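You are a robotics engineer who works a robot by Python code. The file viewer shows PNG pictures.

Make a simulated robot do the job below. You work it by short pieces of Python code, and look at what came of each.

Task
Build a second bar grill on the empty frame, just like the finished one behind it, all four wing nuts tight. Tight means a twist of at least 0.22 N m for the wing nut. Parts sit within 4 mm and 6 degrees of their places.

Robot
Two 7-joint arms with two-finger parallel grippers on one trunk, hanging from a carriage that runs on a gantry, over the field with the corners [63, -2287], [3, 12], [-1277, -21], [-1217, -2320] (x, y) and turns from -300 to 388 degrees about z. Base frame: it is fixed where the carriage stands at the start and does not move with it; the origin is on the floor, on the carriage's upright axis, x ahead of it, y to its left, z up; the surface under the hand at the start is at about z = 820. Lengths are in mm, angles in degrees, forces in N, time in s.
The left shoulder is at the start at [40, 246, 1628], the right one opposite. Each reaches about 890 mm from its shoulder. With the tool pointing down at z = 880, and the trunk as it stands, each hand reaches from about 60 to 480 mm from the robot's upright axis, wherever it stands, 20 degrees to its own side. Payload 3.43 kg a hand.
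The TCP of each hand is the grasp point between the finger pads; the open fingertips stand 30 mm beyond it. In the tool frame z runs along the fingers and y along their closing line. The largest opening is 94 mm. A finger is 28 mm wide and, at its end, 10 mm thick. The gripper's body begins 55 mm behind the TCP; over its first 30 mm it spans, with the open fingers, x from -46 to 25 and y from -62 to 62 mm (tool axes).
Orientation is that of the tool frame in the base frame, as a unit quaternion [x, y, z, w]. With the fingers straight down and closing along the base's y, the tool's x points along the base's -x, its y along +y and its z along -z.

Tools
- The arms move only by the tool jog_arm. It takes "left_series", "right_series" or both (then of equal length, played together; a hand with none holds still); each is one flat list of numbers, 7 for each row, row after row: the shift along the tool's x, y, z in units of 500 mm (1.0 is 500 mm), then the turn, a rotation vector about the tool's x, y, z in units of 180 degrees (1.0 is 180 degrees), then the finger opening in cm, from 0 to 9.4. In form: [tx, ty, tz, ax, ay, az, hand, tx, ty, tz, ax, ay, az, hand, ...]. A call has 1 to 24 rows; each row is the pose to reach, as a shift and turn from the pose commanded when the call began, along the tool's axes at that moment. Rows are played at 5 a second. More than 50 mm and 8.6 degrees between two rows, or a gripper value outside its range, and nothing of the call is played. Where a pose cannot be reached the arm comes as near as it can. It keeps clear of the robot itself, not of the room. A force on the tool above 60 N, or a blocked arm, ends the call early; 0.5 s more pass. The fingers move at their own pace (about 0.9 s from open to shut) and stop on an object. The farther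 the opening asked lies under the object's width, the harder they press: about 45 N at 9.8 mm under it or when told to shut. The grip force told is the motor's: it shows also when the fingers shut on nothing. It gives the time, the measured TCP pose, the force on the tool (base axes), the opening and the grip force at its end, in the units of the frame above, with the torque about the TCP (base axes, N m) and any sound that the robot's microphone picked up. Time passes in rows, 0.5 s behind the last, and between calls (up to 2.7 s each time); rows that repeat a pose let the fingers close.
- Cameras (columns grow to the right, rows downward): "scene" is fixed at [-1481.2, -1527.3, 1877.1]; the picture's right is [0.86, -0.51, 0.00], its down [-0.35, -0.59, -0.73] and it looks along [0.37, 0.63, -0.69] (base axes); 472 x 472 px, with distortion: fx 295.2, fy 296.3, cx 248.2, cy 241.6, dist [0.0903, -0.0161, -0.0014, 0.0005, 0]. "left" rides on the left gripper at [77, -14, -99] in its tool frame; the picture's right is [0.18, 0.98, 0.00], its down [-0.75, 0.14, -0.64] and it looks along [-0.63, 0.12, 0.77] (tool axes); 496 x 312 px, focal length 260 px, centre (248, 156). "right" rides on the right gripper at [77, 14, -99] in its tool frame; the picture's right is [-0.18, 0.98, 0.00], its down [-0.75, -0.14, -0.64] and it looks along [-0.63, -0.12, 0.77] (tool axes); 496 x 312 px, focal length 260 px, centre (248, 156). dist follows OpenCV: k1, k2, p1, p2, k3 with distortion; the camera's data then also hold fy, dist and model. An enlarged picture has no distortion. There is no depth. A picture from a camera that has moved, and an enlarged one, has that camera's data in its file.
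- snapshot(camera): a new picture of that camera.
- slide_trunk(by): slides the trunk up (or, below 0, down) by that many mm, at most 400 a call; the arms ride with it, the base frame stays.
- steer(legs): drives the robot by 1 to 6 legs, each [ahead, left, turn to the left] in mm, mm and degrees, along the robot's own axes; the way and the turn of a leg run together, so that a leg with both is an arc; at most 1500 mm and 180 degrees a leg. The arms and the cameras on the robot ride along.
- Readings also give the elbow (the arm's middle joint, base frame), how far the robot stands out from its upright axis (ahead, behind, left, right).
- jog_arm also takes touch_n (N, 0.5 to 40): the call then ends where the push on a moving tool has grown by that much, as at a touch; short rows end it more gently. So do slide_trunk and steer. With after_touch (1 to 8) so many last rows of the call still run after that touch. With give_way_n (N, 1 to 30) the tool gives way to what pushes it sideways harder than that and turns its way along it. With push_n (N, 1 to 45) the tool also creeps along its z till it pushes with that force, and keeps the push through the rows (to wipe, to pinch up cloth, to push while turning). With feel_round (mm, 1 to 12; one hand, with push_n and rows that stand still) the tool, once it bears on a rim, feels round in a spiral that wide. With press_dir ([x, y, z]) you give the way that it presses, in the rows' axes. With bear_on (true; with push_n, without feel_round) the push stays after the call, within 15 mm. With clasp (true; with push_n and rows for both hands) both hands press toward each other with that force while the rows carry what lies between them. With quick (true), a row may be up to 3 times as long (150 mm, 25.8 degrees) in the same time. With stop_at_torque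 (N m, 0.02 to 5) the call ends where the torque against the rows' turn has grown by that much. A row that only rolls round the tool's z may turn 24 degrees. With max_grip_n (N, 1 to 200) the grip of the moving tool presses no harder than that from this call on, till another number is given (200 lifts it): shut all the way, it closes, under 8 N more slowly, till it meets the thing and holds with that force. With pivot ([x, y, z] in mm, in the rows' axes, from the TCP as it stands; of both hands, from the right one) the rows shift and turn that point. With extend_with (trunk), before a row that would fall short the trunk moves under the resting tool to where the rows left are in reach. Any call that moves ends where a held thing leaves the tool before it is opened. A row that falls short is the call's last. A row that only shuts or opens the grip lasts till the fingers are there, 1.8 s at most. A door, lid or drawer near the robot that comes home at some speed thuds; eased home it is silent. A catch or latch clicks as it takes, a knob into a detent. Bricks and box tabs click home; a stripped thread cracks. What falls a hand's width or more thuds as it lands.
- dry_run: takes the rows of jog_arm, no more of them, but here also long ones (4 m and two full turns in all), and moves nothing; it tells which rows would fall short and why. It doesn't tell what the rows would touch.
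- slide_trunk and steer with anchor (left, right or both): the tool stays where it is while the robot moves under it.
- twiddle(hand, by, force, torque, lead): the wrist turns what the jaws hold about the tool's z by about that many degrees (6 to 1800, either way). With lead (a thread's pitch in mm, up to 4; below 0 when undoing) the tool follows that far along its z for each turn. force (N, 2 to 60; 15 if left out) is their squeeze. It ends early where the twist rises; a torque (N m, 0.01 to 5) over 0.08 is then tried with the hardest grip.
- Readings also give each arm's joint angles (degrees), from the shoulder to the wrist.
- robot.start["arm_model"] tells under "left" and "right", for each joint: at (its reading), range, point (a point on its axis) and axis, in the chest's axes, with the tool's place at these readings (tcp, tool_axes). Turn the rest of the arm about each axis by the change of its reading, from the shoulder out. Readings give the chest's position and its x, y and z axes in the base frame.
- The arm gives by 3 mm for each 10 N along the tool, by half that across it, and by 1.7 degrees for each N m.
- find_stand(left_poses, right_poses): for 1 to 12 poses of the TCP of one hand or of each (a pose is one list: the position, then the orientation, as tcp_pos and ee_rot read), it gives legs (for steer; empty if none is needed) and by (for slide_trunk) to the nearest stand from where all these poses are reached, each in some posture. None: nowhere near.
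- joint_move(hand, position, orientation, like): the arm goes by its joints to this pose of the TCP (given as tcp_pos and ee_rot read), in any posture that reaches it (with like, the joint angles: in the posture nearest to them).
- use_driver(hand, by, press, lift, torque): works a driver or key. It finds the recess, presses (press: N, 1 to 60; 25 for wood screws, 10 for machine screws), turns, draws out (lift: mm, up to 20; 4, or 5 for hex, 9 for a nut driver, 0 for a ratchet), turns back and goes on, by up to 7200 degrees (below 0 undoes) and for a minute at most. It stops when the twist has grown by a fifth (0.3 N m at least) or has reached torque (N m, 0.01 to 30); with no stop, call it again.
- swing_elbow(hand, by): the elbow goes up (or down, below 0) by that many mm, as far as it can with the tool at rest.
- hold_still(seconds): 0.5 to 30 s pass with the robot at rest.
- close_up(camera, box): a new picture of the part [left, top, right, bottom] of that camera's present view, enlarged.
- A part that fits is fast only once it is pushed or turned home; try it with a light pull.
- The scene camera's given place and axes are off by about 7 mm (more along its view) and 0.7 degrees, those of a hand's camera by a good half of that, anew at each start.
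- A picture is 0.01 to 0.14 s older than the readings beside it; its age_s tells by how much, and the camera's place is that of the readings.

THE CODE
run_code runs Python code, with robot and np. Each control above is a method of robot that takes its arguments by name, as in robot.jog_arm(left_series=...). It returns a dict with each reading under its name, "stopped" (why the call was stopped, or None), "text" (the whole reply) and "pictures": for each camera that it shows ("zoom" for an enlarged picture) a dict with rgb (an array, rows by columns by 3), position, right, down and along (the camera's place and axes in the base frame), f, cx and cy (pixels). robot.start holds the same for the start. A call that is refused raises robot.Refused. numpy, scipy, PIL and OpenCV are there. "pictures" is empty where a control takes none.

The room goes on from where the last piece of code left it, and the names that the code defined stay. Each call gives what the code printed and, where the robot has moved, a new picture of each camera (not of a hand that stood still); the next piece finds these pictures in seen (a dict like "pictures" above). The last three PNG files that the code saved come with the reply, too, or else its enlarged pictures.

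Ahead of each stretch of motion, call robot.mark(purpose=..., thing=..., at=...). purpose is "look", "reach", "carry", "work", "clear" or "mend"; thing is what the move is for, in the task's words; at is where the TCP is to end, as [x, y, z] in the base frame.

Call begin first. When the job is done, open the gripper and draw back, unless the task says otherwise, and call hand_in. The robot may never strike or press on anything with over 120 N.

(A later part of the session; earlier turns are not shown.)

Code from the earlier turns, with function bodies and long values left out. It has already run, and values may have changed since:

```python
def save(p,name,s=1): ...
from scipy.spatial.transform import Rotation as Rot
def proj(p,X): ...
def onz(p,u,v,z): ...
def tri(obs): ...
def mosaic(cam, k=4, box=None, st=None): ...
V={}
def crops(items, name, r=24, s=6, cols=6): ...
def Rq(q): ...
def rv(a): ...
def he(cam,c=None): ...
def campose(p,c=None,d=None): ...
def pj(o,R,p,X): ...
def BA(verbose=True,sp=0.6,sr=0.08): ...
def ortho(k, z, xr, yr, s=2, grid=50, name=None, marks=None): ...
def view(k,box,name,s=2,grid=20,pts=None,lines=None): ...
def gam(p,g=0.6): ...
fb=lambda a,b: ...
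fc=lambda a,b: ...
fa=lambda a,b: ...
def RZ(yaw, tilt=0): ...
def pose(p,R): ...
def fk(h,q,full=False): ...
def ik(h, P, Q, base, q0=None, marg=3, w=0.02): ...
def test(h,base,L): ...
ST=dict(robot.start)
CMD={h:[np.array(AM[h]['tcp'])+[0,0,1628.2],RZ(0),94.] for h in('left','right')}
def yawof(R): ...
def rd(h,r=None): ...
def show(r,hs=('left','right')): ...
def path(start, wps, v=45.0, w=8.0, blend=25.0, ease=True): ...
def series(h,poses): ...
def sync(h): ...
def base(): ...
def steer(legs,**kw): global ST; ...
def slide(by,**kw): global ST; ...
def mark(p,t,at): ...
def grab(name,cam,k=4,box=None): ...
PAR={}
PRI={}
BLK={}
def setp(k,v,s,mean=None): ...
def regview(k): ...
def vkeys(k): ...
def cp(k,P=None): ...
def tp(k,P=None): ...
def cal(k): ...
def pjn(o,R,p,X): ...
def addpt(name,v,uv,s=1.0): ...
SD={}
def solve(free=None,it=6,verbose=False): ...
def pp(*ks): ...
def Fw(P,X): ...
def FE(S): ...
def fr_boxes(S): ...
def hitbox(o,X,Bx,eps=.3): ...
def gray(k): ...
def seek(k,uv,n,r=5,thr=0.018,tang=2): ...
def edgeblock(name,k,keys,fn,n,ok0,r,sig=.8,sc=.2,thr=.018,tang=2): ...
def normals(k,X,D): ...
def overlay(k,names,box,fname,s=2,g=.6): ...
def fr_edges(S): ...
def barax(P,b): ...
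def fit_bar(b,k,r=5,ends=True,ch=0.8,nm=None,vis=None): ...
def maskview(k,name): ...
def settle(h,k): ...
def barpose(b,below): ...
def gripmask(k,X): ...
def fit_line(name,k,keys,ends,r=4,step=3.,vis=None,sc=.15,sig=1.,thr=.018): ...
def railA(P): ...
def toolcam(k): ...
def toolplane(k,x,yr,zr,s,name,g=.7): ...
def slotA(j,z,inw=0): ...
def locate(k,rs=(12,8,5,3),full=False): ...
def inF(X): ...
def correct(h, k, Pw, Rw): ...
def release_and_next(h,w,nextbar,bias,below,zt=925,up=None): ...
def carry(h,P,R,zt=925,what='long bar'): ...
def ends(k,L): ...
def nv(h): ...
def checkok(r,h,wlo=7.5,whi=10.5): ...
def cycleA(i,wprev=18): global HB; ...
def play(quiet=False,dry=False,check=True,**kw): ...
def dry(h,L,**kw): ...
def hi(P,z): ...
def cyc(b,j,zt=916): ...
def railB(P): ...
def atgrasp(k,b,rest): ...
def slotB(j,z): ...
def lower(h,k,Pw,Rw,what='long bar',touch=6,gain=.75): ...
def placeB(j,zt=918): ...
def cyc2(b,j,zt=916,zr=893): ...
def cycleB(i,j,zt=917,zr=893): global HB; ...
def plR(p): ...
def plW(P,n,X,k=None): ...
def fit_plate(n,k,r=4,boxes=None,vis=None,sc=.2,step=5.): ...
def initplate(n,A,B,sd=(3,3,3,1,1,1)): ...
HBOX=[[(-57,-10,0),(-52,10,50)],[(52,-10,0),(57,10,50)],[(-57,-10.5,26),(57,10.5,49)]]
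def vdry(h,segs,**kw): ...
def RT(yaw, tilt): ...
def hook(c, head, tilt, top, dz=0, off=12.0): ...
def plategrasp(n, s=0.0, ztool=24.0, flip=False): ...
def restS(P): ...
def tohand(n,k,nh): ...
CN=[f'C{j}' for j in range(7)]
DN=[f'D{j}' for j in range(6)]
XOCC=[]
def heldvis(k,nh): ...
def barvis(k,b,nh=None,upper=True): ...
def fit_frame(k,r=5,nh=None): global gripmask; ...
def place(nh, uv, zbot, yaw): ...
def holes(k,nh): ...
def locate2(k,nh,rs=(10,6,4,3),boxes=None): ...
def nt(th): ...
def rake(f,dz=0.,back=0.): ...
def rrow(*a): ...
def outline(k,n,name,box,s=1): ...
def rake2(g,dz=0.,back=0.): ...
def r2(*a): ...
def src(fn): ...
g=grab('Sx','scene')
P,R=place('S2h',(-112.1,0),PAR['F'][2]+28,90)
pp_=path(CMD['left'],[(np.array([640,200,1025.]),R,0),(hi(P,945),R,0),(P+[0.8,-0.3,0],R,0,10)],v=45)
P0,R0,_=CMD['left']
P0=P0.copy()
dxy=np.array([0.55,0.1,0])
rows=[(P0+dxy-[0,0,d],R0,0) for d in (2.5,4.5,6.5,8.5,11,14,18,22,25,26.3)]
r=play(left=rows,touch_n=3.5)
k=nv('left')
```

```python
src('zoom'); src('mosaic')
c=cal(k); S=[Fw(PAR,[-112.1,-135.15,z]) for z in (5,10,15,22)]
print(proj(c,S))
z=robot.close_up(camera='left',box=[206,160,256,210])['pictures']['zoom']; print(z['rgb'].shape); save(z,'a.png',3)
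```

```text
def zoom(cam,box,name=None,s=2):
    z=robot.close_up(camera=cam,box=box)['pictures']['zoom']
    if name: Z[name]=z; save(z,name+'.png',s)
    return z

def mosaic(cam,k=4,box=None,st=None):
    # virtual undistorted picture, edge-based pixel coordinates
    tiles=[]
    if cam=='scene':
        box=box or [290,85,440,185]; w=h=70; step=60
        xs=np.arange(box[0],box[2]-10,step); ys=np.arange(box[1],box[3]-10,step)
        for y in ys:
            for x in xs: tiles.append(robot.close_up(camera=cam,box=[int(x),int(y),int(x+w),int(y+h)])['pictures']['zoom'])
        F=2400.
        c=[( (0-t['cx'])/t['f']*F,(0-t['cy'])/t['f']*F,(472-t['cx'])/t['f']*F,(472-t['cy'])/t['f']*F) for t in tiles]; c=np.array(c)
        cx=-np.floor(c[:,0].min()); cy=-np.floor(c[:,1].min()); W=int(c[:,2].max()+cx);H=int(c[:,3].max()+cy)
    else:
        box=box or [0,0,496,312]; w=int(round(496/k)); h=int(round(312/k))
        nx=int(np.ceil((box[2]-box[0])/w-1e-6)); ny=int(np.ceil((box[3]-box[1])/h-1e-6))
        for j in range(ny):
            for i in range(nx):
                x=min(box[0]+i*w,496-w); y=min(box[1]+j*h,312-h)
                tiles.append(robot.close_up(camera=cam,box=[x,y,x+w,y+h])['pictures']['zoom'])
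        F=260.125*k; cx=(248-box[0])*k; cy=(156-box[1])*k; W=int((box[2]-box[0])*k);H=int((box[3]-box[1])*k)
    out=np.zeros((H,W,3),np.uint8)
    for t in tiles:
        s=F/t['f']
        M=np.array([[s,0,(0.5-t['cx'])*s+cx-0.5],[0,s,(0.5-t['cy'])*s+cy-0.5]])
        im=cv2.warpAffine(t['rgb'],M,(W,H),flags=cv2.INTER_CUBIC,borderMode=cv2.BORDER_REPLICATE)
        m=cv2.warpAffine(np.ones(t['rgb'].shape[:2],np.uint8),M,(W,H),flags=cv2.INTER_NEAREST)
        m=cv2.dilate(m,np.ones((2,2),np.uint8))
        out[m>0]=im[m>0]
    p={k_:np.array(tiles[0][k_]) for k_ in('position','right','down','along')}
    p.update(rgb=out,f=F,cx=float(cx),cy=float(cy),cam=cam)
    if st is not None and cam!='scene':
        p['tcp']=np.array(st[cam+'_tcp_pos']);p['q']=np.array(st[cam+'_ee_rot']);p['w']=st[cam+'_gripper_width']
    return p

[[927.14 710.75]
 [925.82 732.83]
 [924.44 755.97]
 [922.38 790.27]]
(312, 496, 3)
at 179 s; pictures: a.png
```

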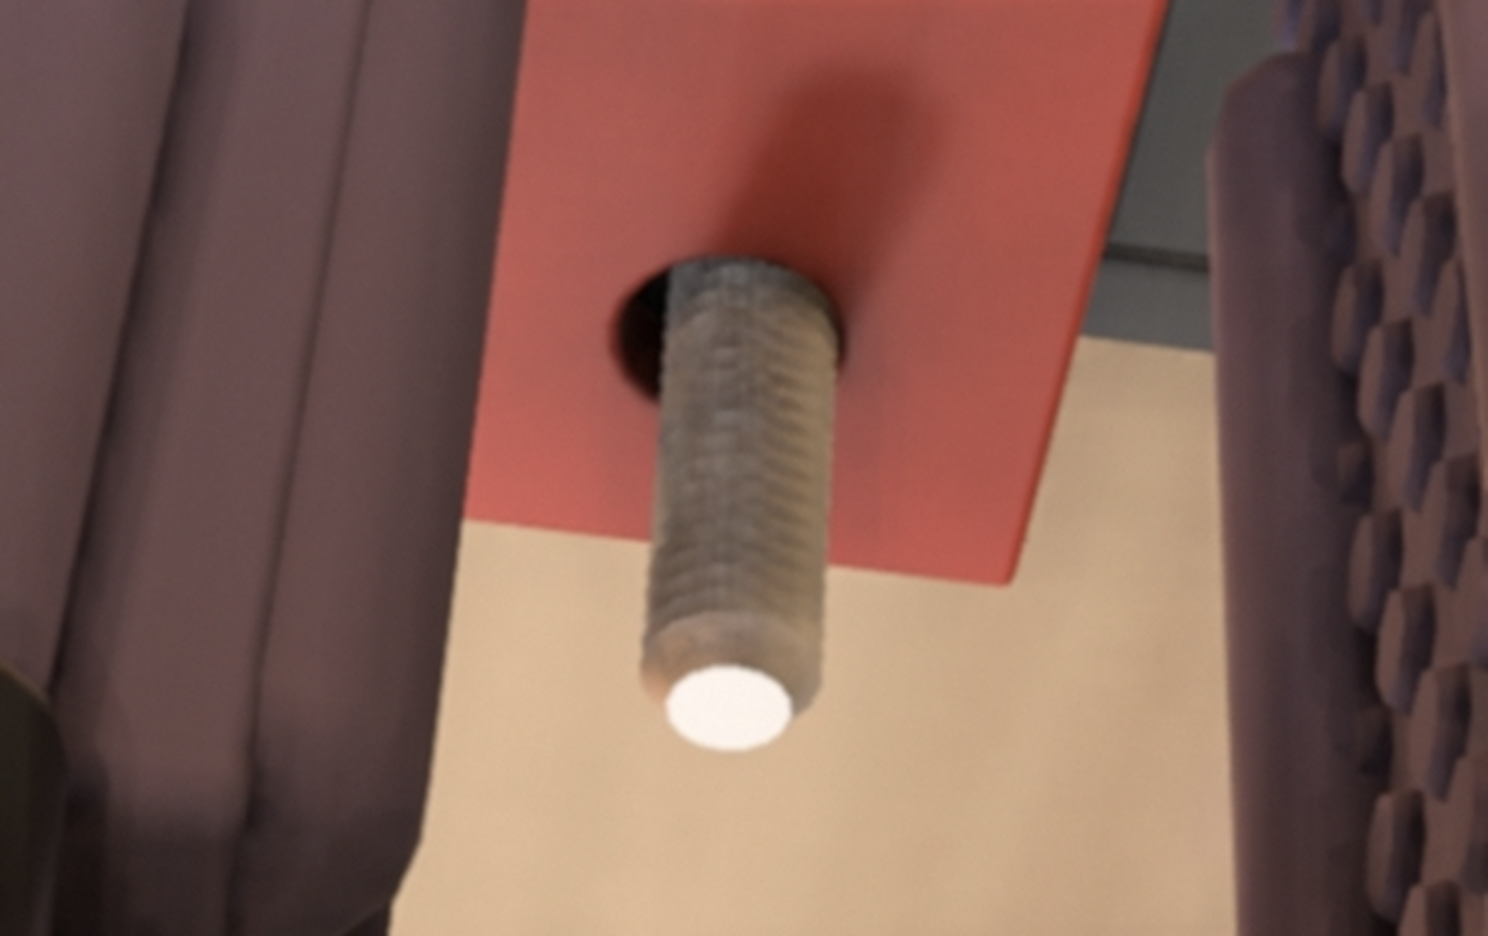

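```python
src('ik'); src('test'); 
q0=ST['left_joint angles']
for lab,P,y in [('H1',(634,-80,875),0),('H1',(634,-80,875),-180),('R',(583,-28,910),1.4),('R',(583,-28,910),-178.6)]:
    print(lab,y,ik('left',np.array(P,float),RZ(y),base(),q0))
print([ (j['range']) for j in robot.start['arm_model']['left']['joints']] if 'joints' in robot.start['arm_model']['left'] else robot.start['arm_model']['left'])
```

```text
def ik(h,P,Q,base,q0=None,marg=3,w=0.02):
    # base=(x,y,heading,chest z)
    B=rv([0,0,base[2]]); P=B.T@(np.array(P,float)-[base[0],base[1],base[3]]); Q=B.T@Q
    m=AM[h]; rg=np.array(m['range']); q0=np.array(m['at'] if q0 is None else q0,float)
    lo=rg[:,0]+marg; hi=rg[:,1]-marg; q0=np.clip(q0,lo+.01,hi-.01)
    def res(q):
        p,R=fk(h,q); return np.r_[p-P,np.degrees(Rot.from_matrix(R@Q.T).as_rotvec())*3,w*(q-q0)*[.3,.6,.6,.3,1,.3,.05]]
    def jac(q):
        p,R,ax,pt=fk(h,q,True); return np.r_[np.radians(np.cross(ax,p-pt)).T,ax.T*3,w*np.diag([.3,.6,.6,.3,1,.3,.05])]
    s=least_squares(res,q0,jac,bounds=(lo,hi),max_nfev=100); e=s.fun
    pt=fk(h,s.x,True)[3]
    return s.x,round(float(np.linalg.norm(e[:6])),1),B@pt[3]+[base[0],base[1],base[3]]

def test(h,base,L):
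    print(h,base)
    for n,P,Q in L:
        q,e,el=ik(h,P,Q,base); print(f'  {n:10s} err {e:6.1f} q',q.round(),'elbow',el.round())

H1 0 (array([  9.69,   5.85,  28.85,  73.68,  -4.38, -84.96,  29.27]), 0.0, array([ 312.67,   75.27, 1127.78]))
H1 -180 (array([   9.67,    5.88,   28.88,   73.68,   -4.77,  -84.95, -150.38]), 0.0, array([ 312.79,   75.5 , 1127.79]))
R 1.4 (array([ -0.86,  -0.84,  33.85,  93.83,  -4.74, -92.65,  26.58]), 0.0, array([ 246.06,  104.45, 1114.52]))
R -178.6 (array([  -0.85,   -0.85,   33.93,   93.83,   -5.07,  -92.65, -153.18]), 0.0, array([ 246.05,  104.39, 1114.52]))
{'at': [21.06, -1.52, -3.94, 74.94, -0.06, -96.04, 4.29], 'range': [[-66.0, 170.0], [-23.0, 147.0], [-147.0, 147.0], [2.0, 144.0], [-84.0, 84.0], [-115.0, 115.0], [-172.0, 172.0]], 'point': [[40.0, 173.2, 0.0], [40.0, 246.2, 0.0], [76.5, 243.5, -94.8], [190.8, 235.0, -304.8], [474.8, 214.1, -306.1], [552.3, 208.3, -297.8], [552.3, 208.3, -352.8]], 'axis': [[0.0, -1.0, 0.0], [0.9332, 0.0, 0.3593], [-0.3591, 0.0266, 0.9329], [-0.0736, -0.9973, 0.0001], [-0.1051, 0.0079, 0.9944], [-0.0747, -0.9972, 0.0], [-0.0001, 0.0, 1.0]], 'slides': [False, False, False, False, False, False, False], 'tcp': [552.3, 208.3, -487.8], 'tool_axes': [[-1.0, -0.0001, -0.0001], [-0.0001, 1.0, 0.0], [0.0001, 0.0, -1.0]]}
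at 179 s; pictures: none, as the robot has not moved
```

```python
P0,R0,_=CMD['left']; P0=P0.copy()
mark('clear','strap',P0+[0,0,45])
r=play(left=[(P0,R0,33)]); 
k=nv('left'); save(V[k],'a.png',0.6)
print(r['left_gripper_width'])
```

```text
t 179.9 stopped: None
  left [469.9  14.4 886.6] yaw -88.54 d_cmd [-1.2   1.49  1.51] [ 0.01 -0.27  0.04] F [-0.2, 0.2, -0.5] T [-0.03, -0.05, 0.02] w 33.8 g 0.1 q [-18. -11.  31. 108.  -5. -87. -62.]
  | left joints allow a turn about the tool's z of: [180.0, -310.0]
33.8
at 180 s; pictures: scene, left, a.png
```

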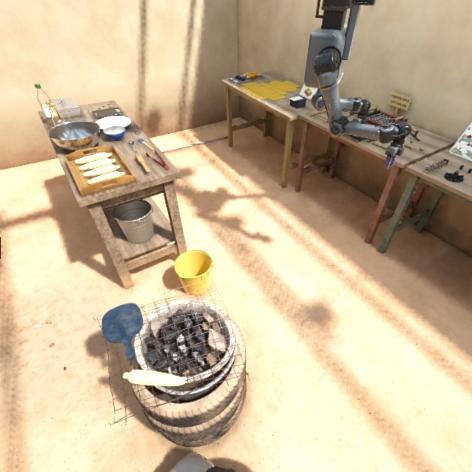

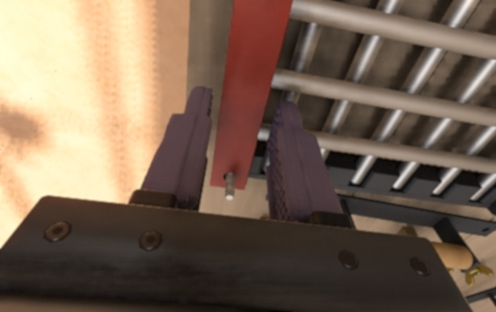

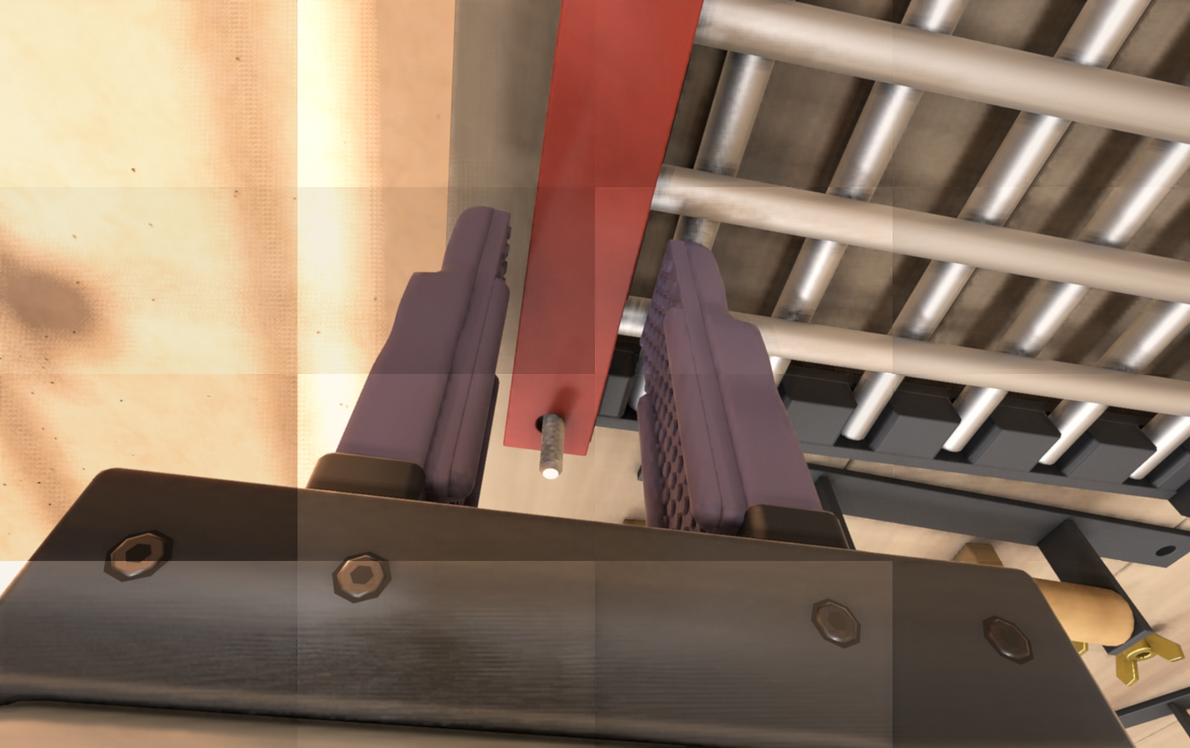

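```python
initplate('S5',Fw(PAR,[-112.6,135.1,3.2]),Fw(PAR,[-112.6,-135.1,3.2]),sd=(2,2,3,1,3,3))
locate2(k,None,rs=(5,3))
for r_ in (8,5,3): n=fit_plate('S5',k,r_); solve(free=['S5'])
pp('S5'); print(inF(plW(PAR,'S5',[[135.1,0,0],[-135.1,0,0]])))
A=np.array([545,-76,940.])
mark('reach','handle',[634,-80,875])
rows=path(CMD['left'],[(P0+[0,0,45],R0,33,25),(A,RZ(-1.5),40)],v=40,w=8.3,blend=25)
r=play(left=rows); print(len(rows))
k=nv('left'); save(V[k],'a.png',0.6)
```

```text
S5 [467.14 104.4  858.06 -88.57  -0.     0.  ] 270.2
L63 [77, 96, 39] pose [469.34  13.55 886.04] yaw -88.51 minus cmd [-1.76  0.64  0.95] [-0.06 -0.1   0.06] d [ 0.19 -0.83 -0.32 -0.01  0.09 -0.05] sd [0.08 0.09 0.16 0.06 0.05 0.04]
S5 [466.8  104.24 858.45 -88.59  -0.28  -0.21] +- [0.12 0.64 0.85 0.08 0.48 1.31]
[[-112.99 -135.25    4.24]
 [-112.9   134.95    2.92]]
t 183.0 stopped: None
  left [544.6 -74.7 939.6] yaw -1.03 d_cmd [-0.4  1.3 -0.4] [0.23 0.23 0.47] F [0.5, -0.9, 0.9] T [-0.01, 0.01, 0.03] w 39.3 g 0.0 q [ -4.   4.  14. 100.  30. -98.   9.]
  | left joints allow a turn about the tool's z of: [250.0, -190.0]
13
at 183 s; pictures: scene, left, a.png
```

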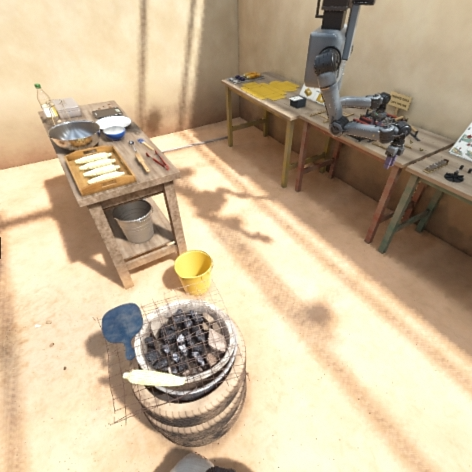

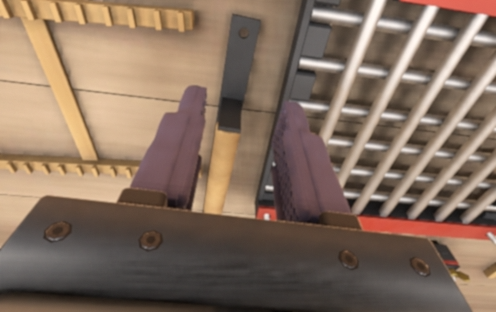

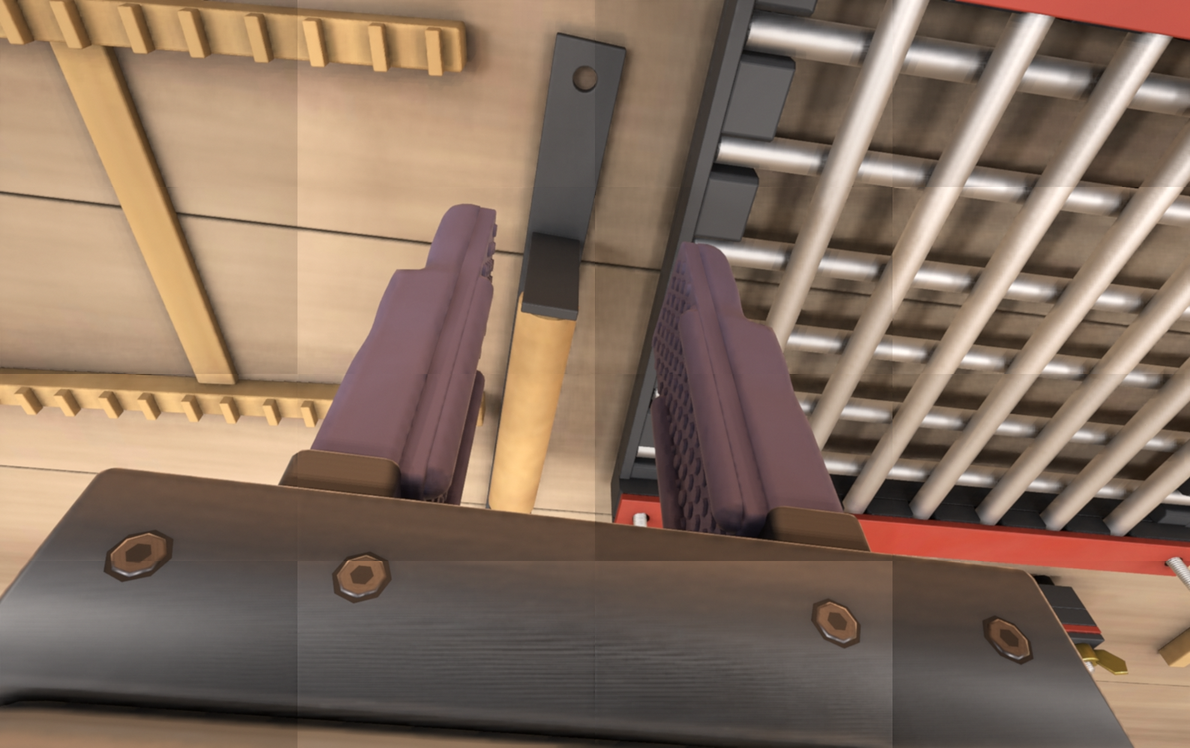

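```python
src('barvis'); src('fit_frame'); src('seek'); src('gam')
XOCC[:]=[[(100,-146,0),(124.2,146,3.3)],[(-125,-146,0),(-100.5,146,3.3)]]
locate2(k,None)
view(gam(V[k],.6),[780,30,1100,600],'a',s=2,grid=20)
view(gam(V['L62'],.6),[1240,650,1984,1050],'b',s=2,grid=20)
```

```text
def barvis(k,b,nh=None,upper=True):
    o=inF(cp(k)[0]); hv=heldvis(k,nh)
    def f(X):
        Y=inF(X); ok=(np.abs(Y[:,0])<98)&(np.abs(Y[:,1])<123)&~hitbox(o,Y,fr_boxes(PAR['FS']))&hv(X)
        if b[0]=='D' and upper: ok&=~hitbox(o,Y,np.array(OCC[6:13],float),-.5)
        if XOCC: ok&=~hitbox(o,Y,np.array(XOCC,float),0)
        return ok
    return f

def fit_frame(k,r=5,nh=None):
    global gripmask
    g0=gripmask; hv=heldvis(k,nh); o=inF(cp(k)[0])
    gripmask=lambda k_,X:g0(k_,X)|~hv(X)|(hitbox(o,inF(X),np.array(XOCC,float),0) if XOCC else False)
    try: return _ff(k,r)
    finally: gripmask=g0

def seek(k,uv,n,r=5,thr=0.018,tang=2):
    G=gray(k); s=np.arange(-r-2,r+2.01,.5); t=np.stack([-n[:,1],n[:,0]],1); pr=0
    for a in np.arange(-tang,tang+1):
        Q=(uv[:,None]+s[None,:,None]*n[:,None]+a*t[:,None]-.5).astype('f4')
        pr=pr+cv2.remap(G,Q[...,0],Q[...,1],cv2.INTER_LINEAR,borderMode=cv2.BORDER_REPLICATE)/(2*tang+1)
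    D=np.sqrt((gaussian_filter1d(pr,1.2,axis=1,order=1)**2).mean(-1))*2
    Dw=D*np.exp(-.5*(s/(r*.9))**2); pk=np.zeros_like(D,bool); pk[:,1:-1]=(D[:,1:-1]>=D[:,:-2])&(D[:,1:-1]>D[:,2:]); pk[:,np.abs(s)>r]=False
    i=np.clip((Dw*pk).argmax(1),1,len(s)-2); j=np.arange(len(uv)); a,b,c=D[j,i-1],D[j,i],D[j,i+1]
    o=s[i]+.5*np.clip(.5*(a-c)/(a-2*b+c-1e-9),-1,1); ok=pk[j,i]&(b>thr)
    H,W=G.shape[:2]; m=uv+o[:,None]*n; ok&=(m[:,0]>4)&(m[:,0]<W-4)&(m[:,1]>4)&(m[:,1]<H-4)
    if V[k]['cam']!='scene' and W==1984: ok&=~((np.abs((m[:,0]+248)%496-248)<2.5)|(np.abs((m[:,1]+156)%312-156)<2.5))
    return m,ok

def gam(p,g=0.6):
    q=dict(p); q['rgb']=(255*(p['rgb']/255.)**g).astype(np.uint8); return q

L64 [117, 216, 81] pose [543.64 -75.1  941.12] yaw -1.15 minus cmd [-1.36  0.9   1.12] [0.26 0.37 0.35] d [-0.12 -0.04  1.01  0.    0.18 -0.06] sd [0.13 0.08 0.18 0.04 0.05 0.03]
at 183 s; pictures: a.png, b.png
```

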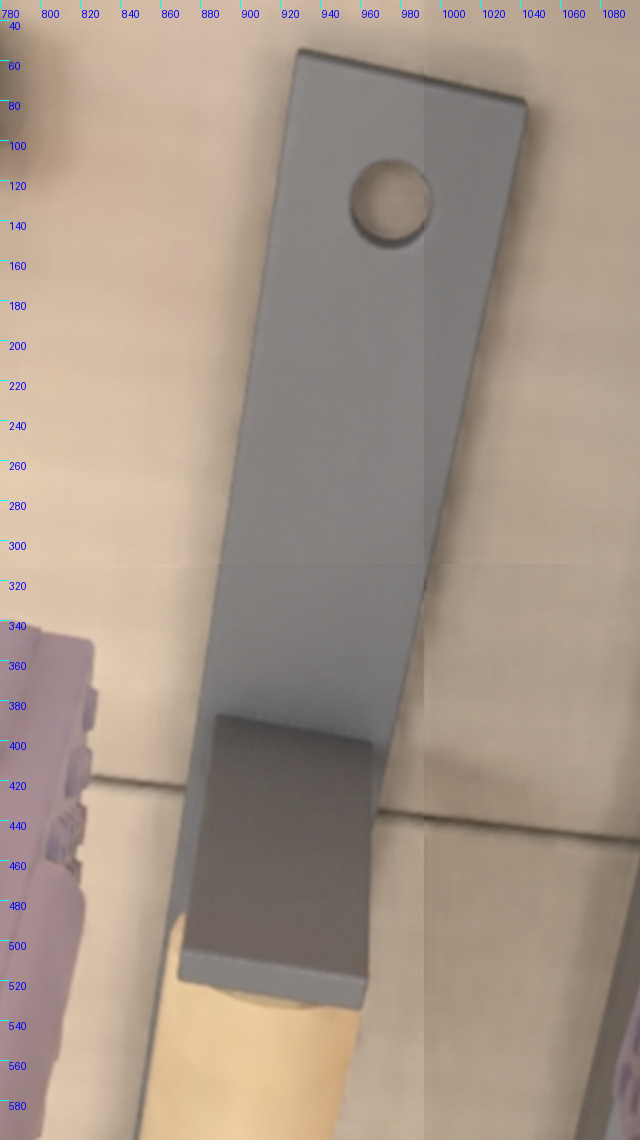

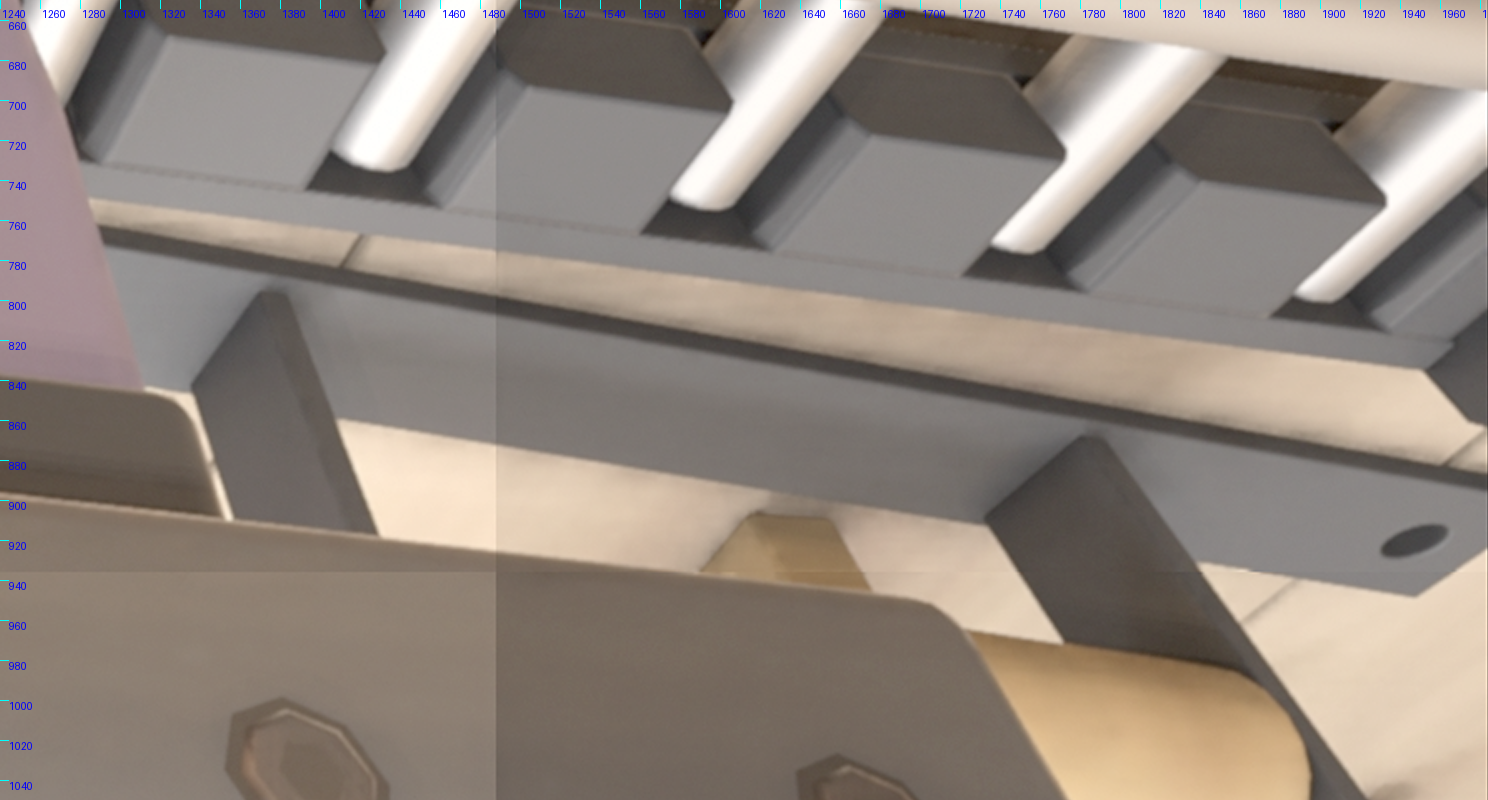

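```python
for q in [q for q in BLK if isinstance(q,tuple) and len(q)>1 and q[1] in('H1','H2')]: del BLK[q]
setp('HS',[123.5,11,3.17,112.1,3.9],[2,1,.2,.15,.5]); setp('HU',[52,56,9,47,10,37],[3,3,2,3,2,3])
setp('H1',[634,-80,824.6,-1.5,0,0],[10,10,1,5,.15,.15])
def hp(P): return np.r_[P['HS'],P['HU']]
a_,b_,t_,hx_,hr_,ui_,uo_,uw_,ut_,dr_,dz_=np.eye(11); z_=np.zeros(11)
def hpts(n,k,L,s=1.):
    C=np.array([l[0] for l in L]); U=np.array([l[1] for l in L],float); regview(k)
    BLK[('hp',n,k)]=(vkeys(k)+[n,'HS','HU'],lambda P:((pjn(*cp(k,P),V[k],plW(P,n,C@hp(P),k))-U)/s).ravel())
hpts('H1','L64',[((-hx_,z_,z_),(975.5,131.8)),((-a_,-b_,z_),(929,57)),((-a_,b_,z_),(1043.5,83.5)),((-uo_,-uw_,z_),(888,387)),((-uo_,uw_,z_),(966.5,400.5)),
  ((-uo_,-uw_,ut_),(871.5,504)),((-uo_,uw_,ut_),(963,518.5)),((-ui_,-uw_,ut_),(869,520)),((-ui_,uw_,ut_),(961,534))])
hpts('H1','L62',[((hx_,z_,z_),(1947,920)),((a_,-b_,z_),(1948,948)),((ui_,-uw_,z_),(1733,909)),((ui_,uw_,z_),(1781,867)),((uo_,uw_,z_),(1792,868)),((-uo_,-uw_,z_),(1336,842)),((-uo_,uw_,z_),(1371,795)),((-ui_,uw_,z_),(1383,796))],1.5)
solve(free=['H1','HS','HU'],verbose=True); pp('H1');pp('HS');pp('HU')
for kk in('L64','L62'): print(BLK[('hp','H1',kk)][1](PAR).round(1))
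```

```text
cost 8.7 n 34 last step 0.008
H1 [634.44 -81.68 824.6   -2.31   0.09  -0.03] +- [0.2  0.14 0.21 0.08 0.1  0.11]
HS [122.93  10.73   3.17 112.12   3.9 ] +- [0.21 0.12 0.2  0.14 0.5 ]
HU [53.33 56.64  8.77 47.62 10.   37.  ] +- [0.22 0.18 0.08 0.33 2.   3.  ]
[-0.1  0.5 -0.   0.4  0.1 -0.1  0.6 -0.7 -0.3  0.  -0.2  0.2  0.6  1.1  0.  -1.3 -0.6 -0.2]
[ 1.   0.3  0.6  0.7 -1.2 -0.7 -0.4 -0.5 -0.1  0.1 -0.3  0.2 -0.4 -0.4  0.4  0.5]
at 183 s; pictures: none, as the robot has not moved
```

```python
def fit_handle(n,k,r=4,vis=None,sc=.2):
    regview(k); a,b,t,hx,hr,ui,uo,uw,ut,dr,dz=h_=hp(PAR)
    O=plW(PAR,n,[0,0,0],k); Ax=np.array([plW(PAR,n,e,k)-O for e in np.eye(3)]); o=Ax@(cp(k)[0]-O)
    C=[];D=[];TY=[]
    def add(x,y,z,d,ty=0): C.append([x,y,z]); D.append(d); TY.append(ty)
    for s in(-1,1):
        for u in np.linspace(-1,1,62)[1:-1]:
            side=o[1]*s>b
            add(u*a_,s*b_,-t_ if side else z_,[1,0,0])
        for u in np.linspace(-.75,.75,6): add(s*a_,u*b_,-t_ if o[0]*s>a else z_,[0,1,0])
        for an in np.linspace(0,2*np.pi,14,endpoint=False):
            far=(np.cos(an)*(o[0]-s*hx)+np.sin(an)*o[1])<-.1*o[2]
            if not far: add(s*hx_+np.cos(an)*hr_,np.sin(an)*hr_,z_,[-np.sin(an),np.cos(an),0])
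        # upright: the two vertical silhouette edges, and the top's outline
        cs=[(x_,sy) for x_ in(ui_,uo_) for sy in(-1,1)]; xy=np.array([[s*(x_@h_),sy*uw] for x_,sy in cs])-o[:2]; m=xy.mean(0); an=np.arctan2(m[0]*xy[:,1]-m[1]*xy[:,0],xy@m)
        for i in(an.argmin(),an.argmax()):
            for u in np.linspace(.12,.9,9): add(s*cs[i][0],cs[i][1]*uw_,u*ut_,[0,0,1])
        for u in np.linspace(-.7,.7,6):
            if o[0]*s>uo: add(s*uo_,u*uw_,ut_,[0,1,0]); add(s*uo_,u*uw_,z_,[0,1,0])
            if o[0]*s<ui: add(s*ui_,u*uw_,ut_,[0,1,0]); add(s*uo_,u*uw_,ut_,[0,1,0])
        d=np.array([o[1],o[2]-dz]); ph=np.arctan2(d[1],d[0])+s*np.arccos(dr/np.linalg.norm(d))
        for u in np.linspace(-.9,.9,24): add(u*ui_,np.cos(ph)*dr_,dz_+np.sin(ph)*dr_,[1,0,0],1)
    C=np.array(C,float); D=np.array(D,float)@Ax; TY=np.array(TY); L=C@h_
    fn=lambda P:plW(P,n,C@hp(P),k); X=fn(PAR); nn,front=normals(k,X,D); ok=front&~gripmask(k,X)
    ok&=~hitbox(o,L,np.array([[(-uo,-uw,0),(-ui,uw,ut)],[(ui,-uw,0),(uo,uw,ut)]]),.15)
    tt=np.linspace(0,1,200)[None,:,None]; Q=L[:,None]*(1-tt)+o*tt
    ok&=~(((np.abs(Q[...,0])<ui+1)&(np.hypot(Q[...,1],Q[...,2]-dz)<dr+1.)).any(1)&(TY==0))
    if vis: ok&=vis(X)
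    return int(edgeblock(n,k,[n,'HS','HU'],fn,nn,ok,r,sig=.8,sc=sc,tang=1))
def framevis(k):
    o=inF(cp(k)[0]); return lambda X:~hitbox(o,inF(X),np.array([[(-126,-148,-28),(126,148,4.5)]],float),0)
for r_ in(8,5,3):
    print([fit_handle('H1',kk,r_,framevis(kk)) for kk in('L61','L62','L63','L64')]); solve(free=['H1','HS','HU'])
pp('H1');pp('HS');pp('HU')
overlay('L64',['H1'],[760,30,1100,880],'a',s=1.5); overlay('L61',['H1'],[1240,650,1984,1050],'b',s=1.5)
```

```text
[114, 60, 56, 125]
[110, 55, 52, 124]
[111, 55, 52, 125]
H1 [634.43 -81.72 824.38  -2.3   -0.01   0.01] +- [0.1  0.06 0.11 0.04 0.05 0.08]
HS [122.83  10.81   3.18 112.13   3.82] +- [0.12 0.05 0.14 0.11 0.1 ]
HU [53.34 56.59  8.75 48.13  9.99 38.45] +- [0.13 0.1  0.06 0.12 0.06 0.16]
at 183 s; pictures: a.png, b.png
```

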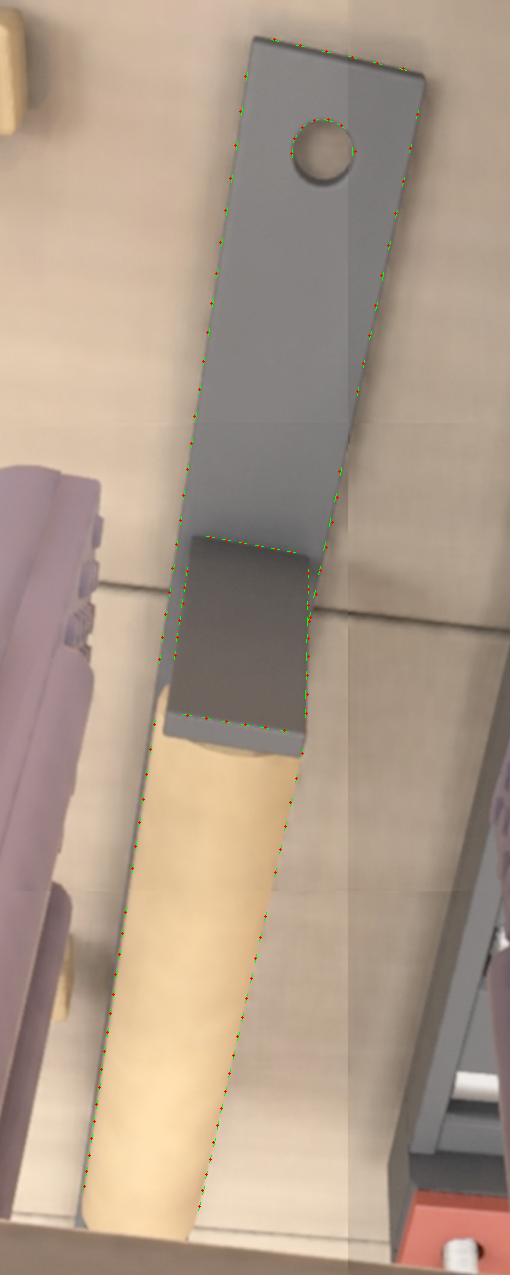

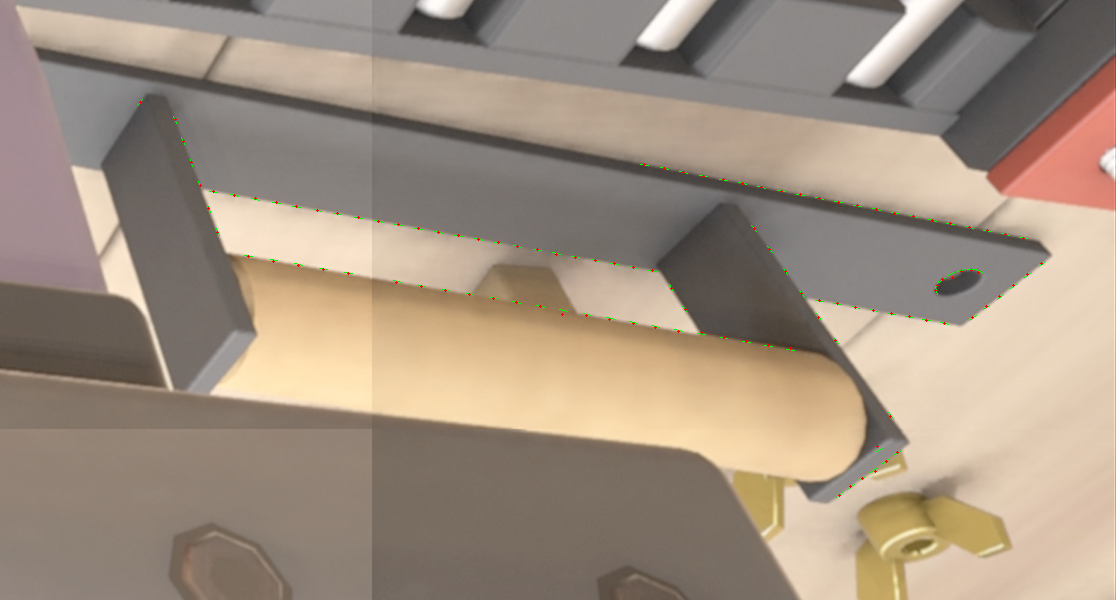

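```python
P,R=plategrasp('H1',0,52.5,flip=True); R=RZ(PAR['H1'][3]); print(P,yawof(R))
bias=np.array([-1.2,.5,.6]); Pc=P-bias
mark('reach','handle',P)
rows=path(CMD['left'],[(Pc+[-4,0,24],R,36),(Pc,R,34,12)],v=35,blend=18)
r=play(left=rows,touch_n=None) if False else play(left=rows)
k=nv('left'); locate2(k,None)
for r_ in(8,5,3): n=fit_handle('H1',k,r_,framevis(k)); solve(free=['H1','d'+k])
print(n); pp('H1'); T,Rt=tp(k); print(T,yawof(Rt)); tohand('H1',k,'H1h'); overlay(k,['H1'],[500,0,1400,900],'a',s=1)
```

```text
[634.42 -81.72 876.88] -2.298212057459886
t 185.0 stopped: None
  left [633.3 -80.6 877. ] yaw -2.18 d_cmd [-2.32  1.62  0.72] [0.12 0.34 0.12] F [0.2, -0.2, 0.2] T [0.01, 0.01, -0.01] w 34.3 g 0.2 q [ 12.   4.  27.  72.  23. -85.   2.]
  | left joints allow a turn about the tool's z of: [300.0, -290.0]
L65 [49, 63, 21] pose [632.79 -81.73 878.25] yaw -2.15 minus cmd [-2.83  0.48  1.96] [0.2  0.31 0.15] d [ 0.43 -0.66  1.19  0.06 -0.   -0.01] sd [0.15 0.09 0.19 0.06 0.07 0.05]
60
H1 [634.42 -81.73 824.37  -2.3   -0.02   0.03] +- [0.06 0.04 0.06 0.02 0.03 0.07]
[633.53 -81.3  877.69] -2.054787810768299
in hand before closing [ -1.21   0.58 -53.31] [-0.24  0.35  0.17]
at 185 s; pictures: scene, left, a.png
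```

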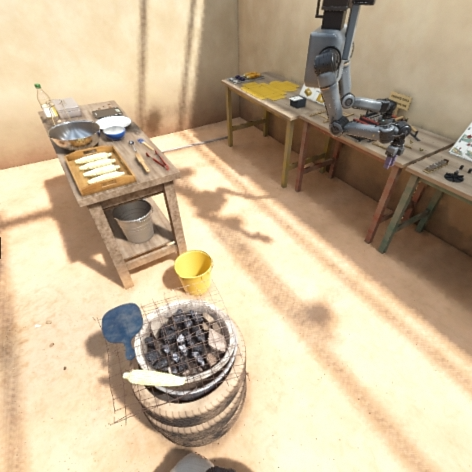

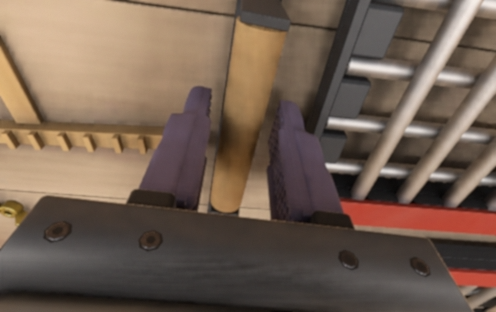

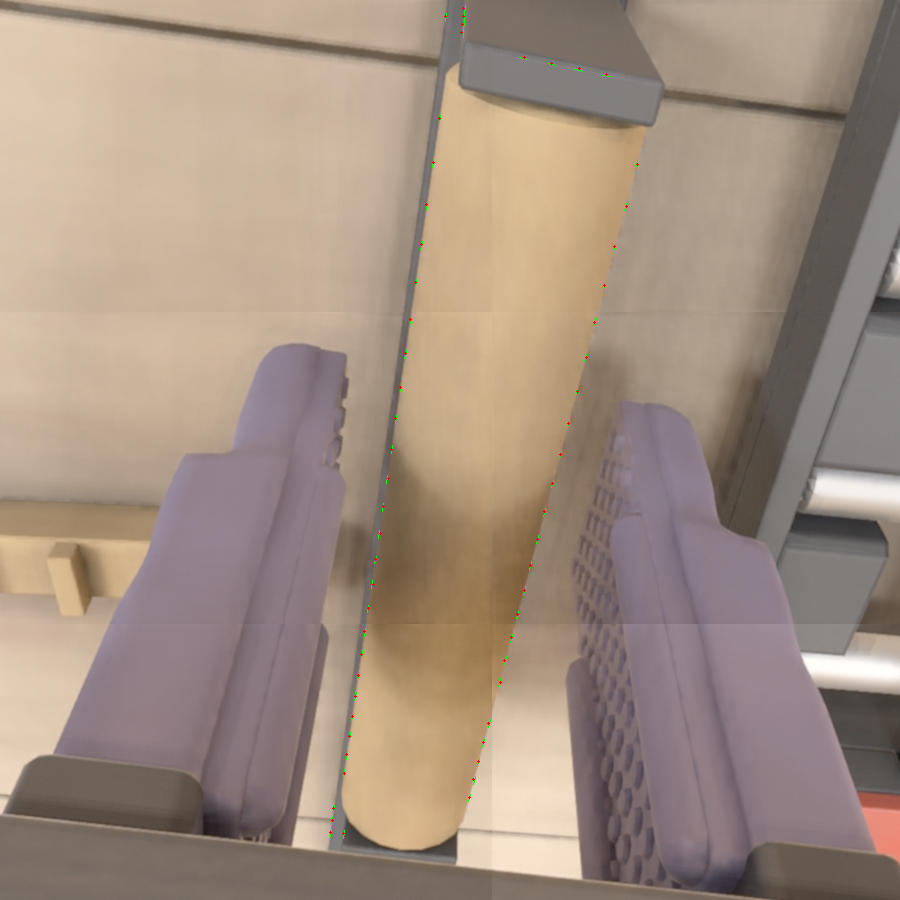

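```python
P0,R0,_=CMD['left']; P0=P0.copy()
r=play(left=[(P0,R0,0)]); checkok(r,'left',16,21)
P,R=place('H1h',(0,-135.15),PAR['F'][2]+28,0)
if abs(yawof(R))>90: P,R=place('H1h',(0,-135.15),PAR['F'][2]+28,180)
print(P,yawof(R)); Pc=P-np.array([-1.8,.4,1.]); Rc_=rv([-.1,-.3,-.1])@R
mark('carry','handle',P-[0,0,24])
rows=path(CMD['left'],[(hi(P0,Pc[2]+10),R0,0,25),(Pc+[0,0,10],Rc_,0,22),(Pc,Rc_,0,8)],blend=14)
r=play(left=rows); checkok(r,'left',16,21)
k=nv('left'); save(V[k],'a.png',.6); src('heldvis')
```

```text
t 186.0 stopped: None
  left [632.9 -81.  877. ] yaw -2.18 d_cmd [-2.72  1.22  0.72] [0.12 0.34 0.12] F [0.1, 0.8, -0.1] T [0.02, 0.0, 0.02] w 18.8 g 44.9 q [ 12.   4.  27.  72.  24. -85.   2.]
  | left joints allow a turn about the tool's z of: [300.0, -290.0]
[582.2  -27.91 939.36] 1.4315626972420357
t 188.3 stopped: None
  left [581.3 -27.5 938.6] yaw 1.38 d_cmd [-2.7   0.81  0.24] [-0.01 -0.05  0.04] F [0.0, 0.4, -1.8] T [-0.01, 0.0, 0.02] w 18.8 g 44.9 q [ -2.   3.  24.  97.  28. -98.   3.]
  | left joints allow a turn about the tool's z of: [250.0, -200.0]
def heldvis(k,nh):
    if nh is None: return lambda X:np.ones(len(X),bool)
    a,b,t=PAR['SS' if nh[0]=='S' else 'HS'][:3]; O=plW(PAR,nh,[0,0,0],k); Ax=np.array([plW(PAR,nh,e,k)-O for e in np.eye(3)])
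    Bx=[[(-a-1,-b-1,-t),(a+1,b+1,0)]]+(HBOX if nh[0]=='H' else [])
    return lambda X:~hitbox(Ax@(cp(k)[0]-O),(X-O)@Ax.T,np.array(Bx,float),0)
at 188 s; pictures: scene, left, a.png
```

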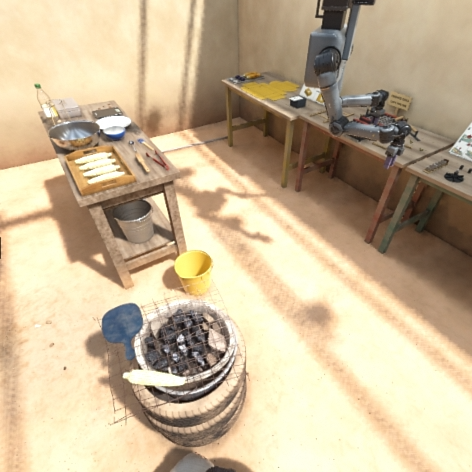

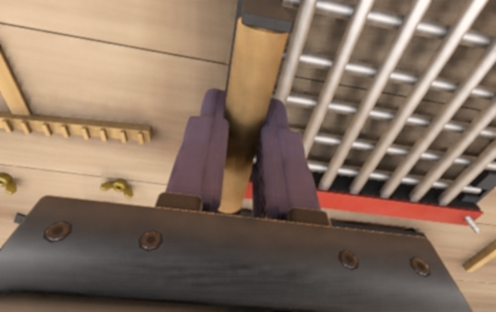

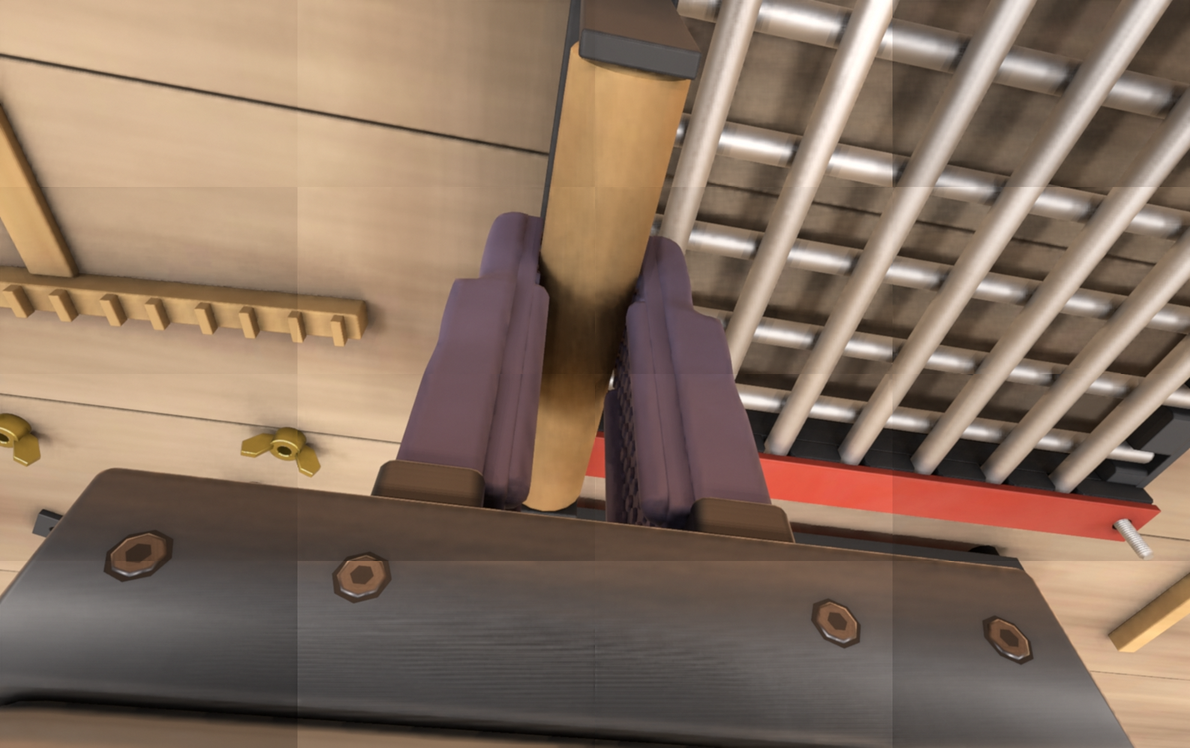

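```python
HBOX[:]=[[(-57,-9.5,0),(-53,9.5,49)],[(53,-9.5,0),(57,9.5,49)],[(-57,-10.8,28),(57,10.8,49)]]
def locate3(k,nh,rs=(10,6,4,3)):
    regview(k)
    for r_ in rs:
        c=[int(fit_frame(k,r_,nh)),sum(fit_bar(b,k,r_*1.2,ends=False,vis=barvis(k,b,nh)) for b in CN),sum(fit_bar(b,k,r_*1.2,ends=False,vis=barvis(k,b,nh)) for b in DN)]
        solve(free=['d'+k])
    for q in [q for q in BLK if isinstance(q,tuple) and q[0]=='e' and q[1]==nh]: del BLK[q]
    for r_ in (12,)+rs: n=fit_handle(nh,k,r_); solve(free=[nh])
    T,R=tp(k); C=V[k]['cmd']
    print(k,c,n,'pose',T,'yaw %.2f'%yawof(R),'minus cmd',T-C[0],np.degrees(Rot.from_matrix(R@C[1].T).as_rotvec()),'d',PAR['d'+k]-PRI['d'+k][0],'sd',SD['d'+k])
    pp(nh); return holes(k,nh)
print(PAR['H1h'],PRI['H1h'])
H=locate3(k,'H1h'); overlay(k,['H1h'],[700,0,1300,900],'a',s=1.3)
```

```text
[ -1.21   0.   -53.31   0.     0.35   0.  ] (array([ -1.21,   0.  , -53.31,   0.  ,   0.35,   0.  ]), array([0.3, 1. , 0.5, 0.5, 0.5, 0.7]))
L66 [32, 202, 83] 52 pose [582.05 -27.42 938.58] yaw 1.42 minus cmd [-1.95  0.9   0.21] [ 0.07 -0.07  0.09] d [ 0.61  0.25 -0.03  0.03  0.01  0.  ] sd [0.16 0.11 0.24 0.05 0.06 0.04]
H1h [ -0.99   0.06 -53.    -0.1    0.34   0.42] +- [0.16 0.08 0.37 0.09 0.19 0.12]
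  holes in frame [-112.12 -134.55   26.84] [ 112.14 -135.01   28.24]
at 188 s; pictures: a.png
```

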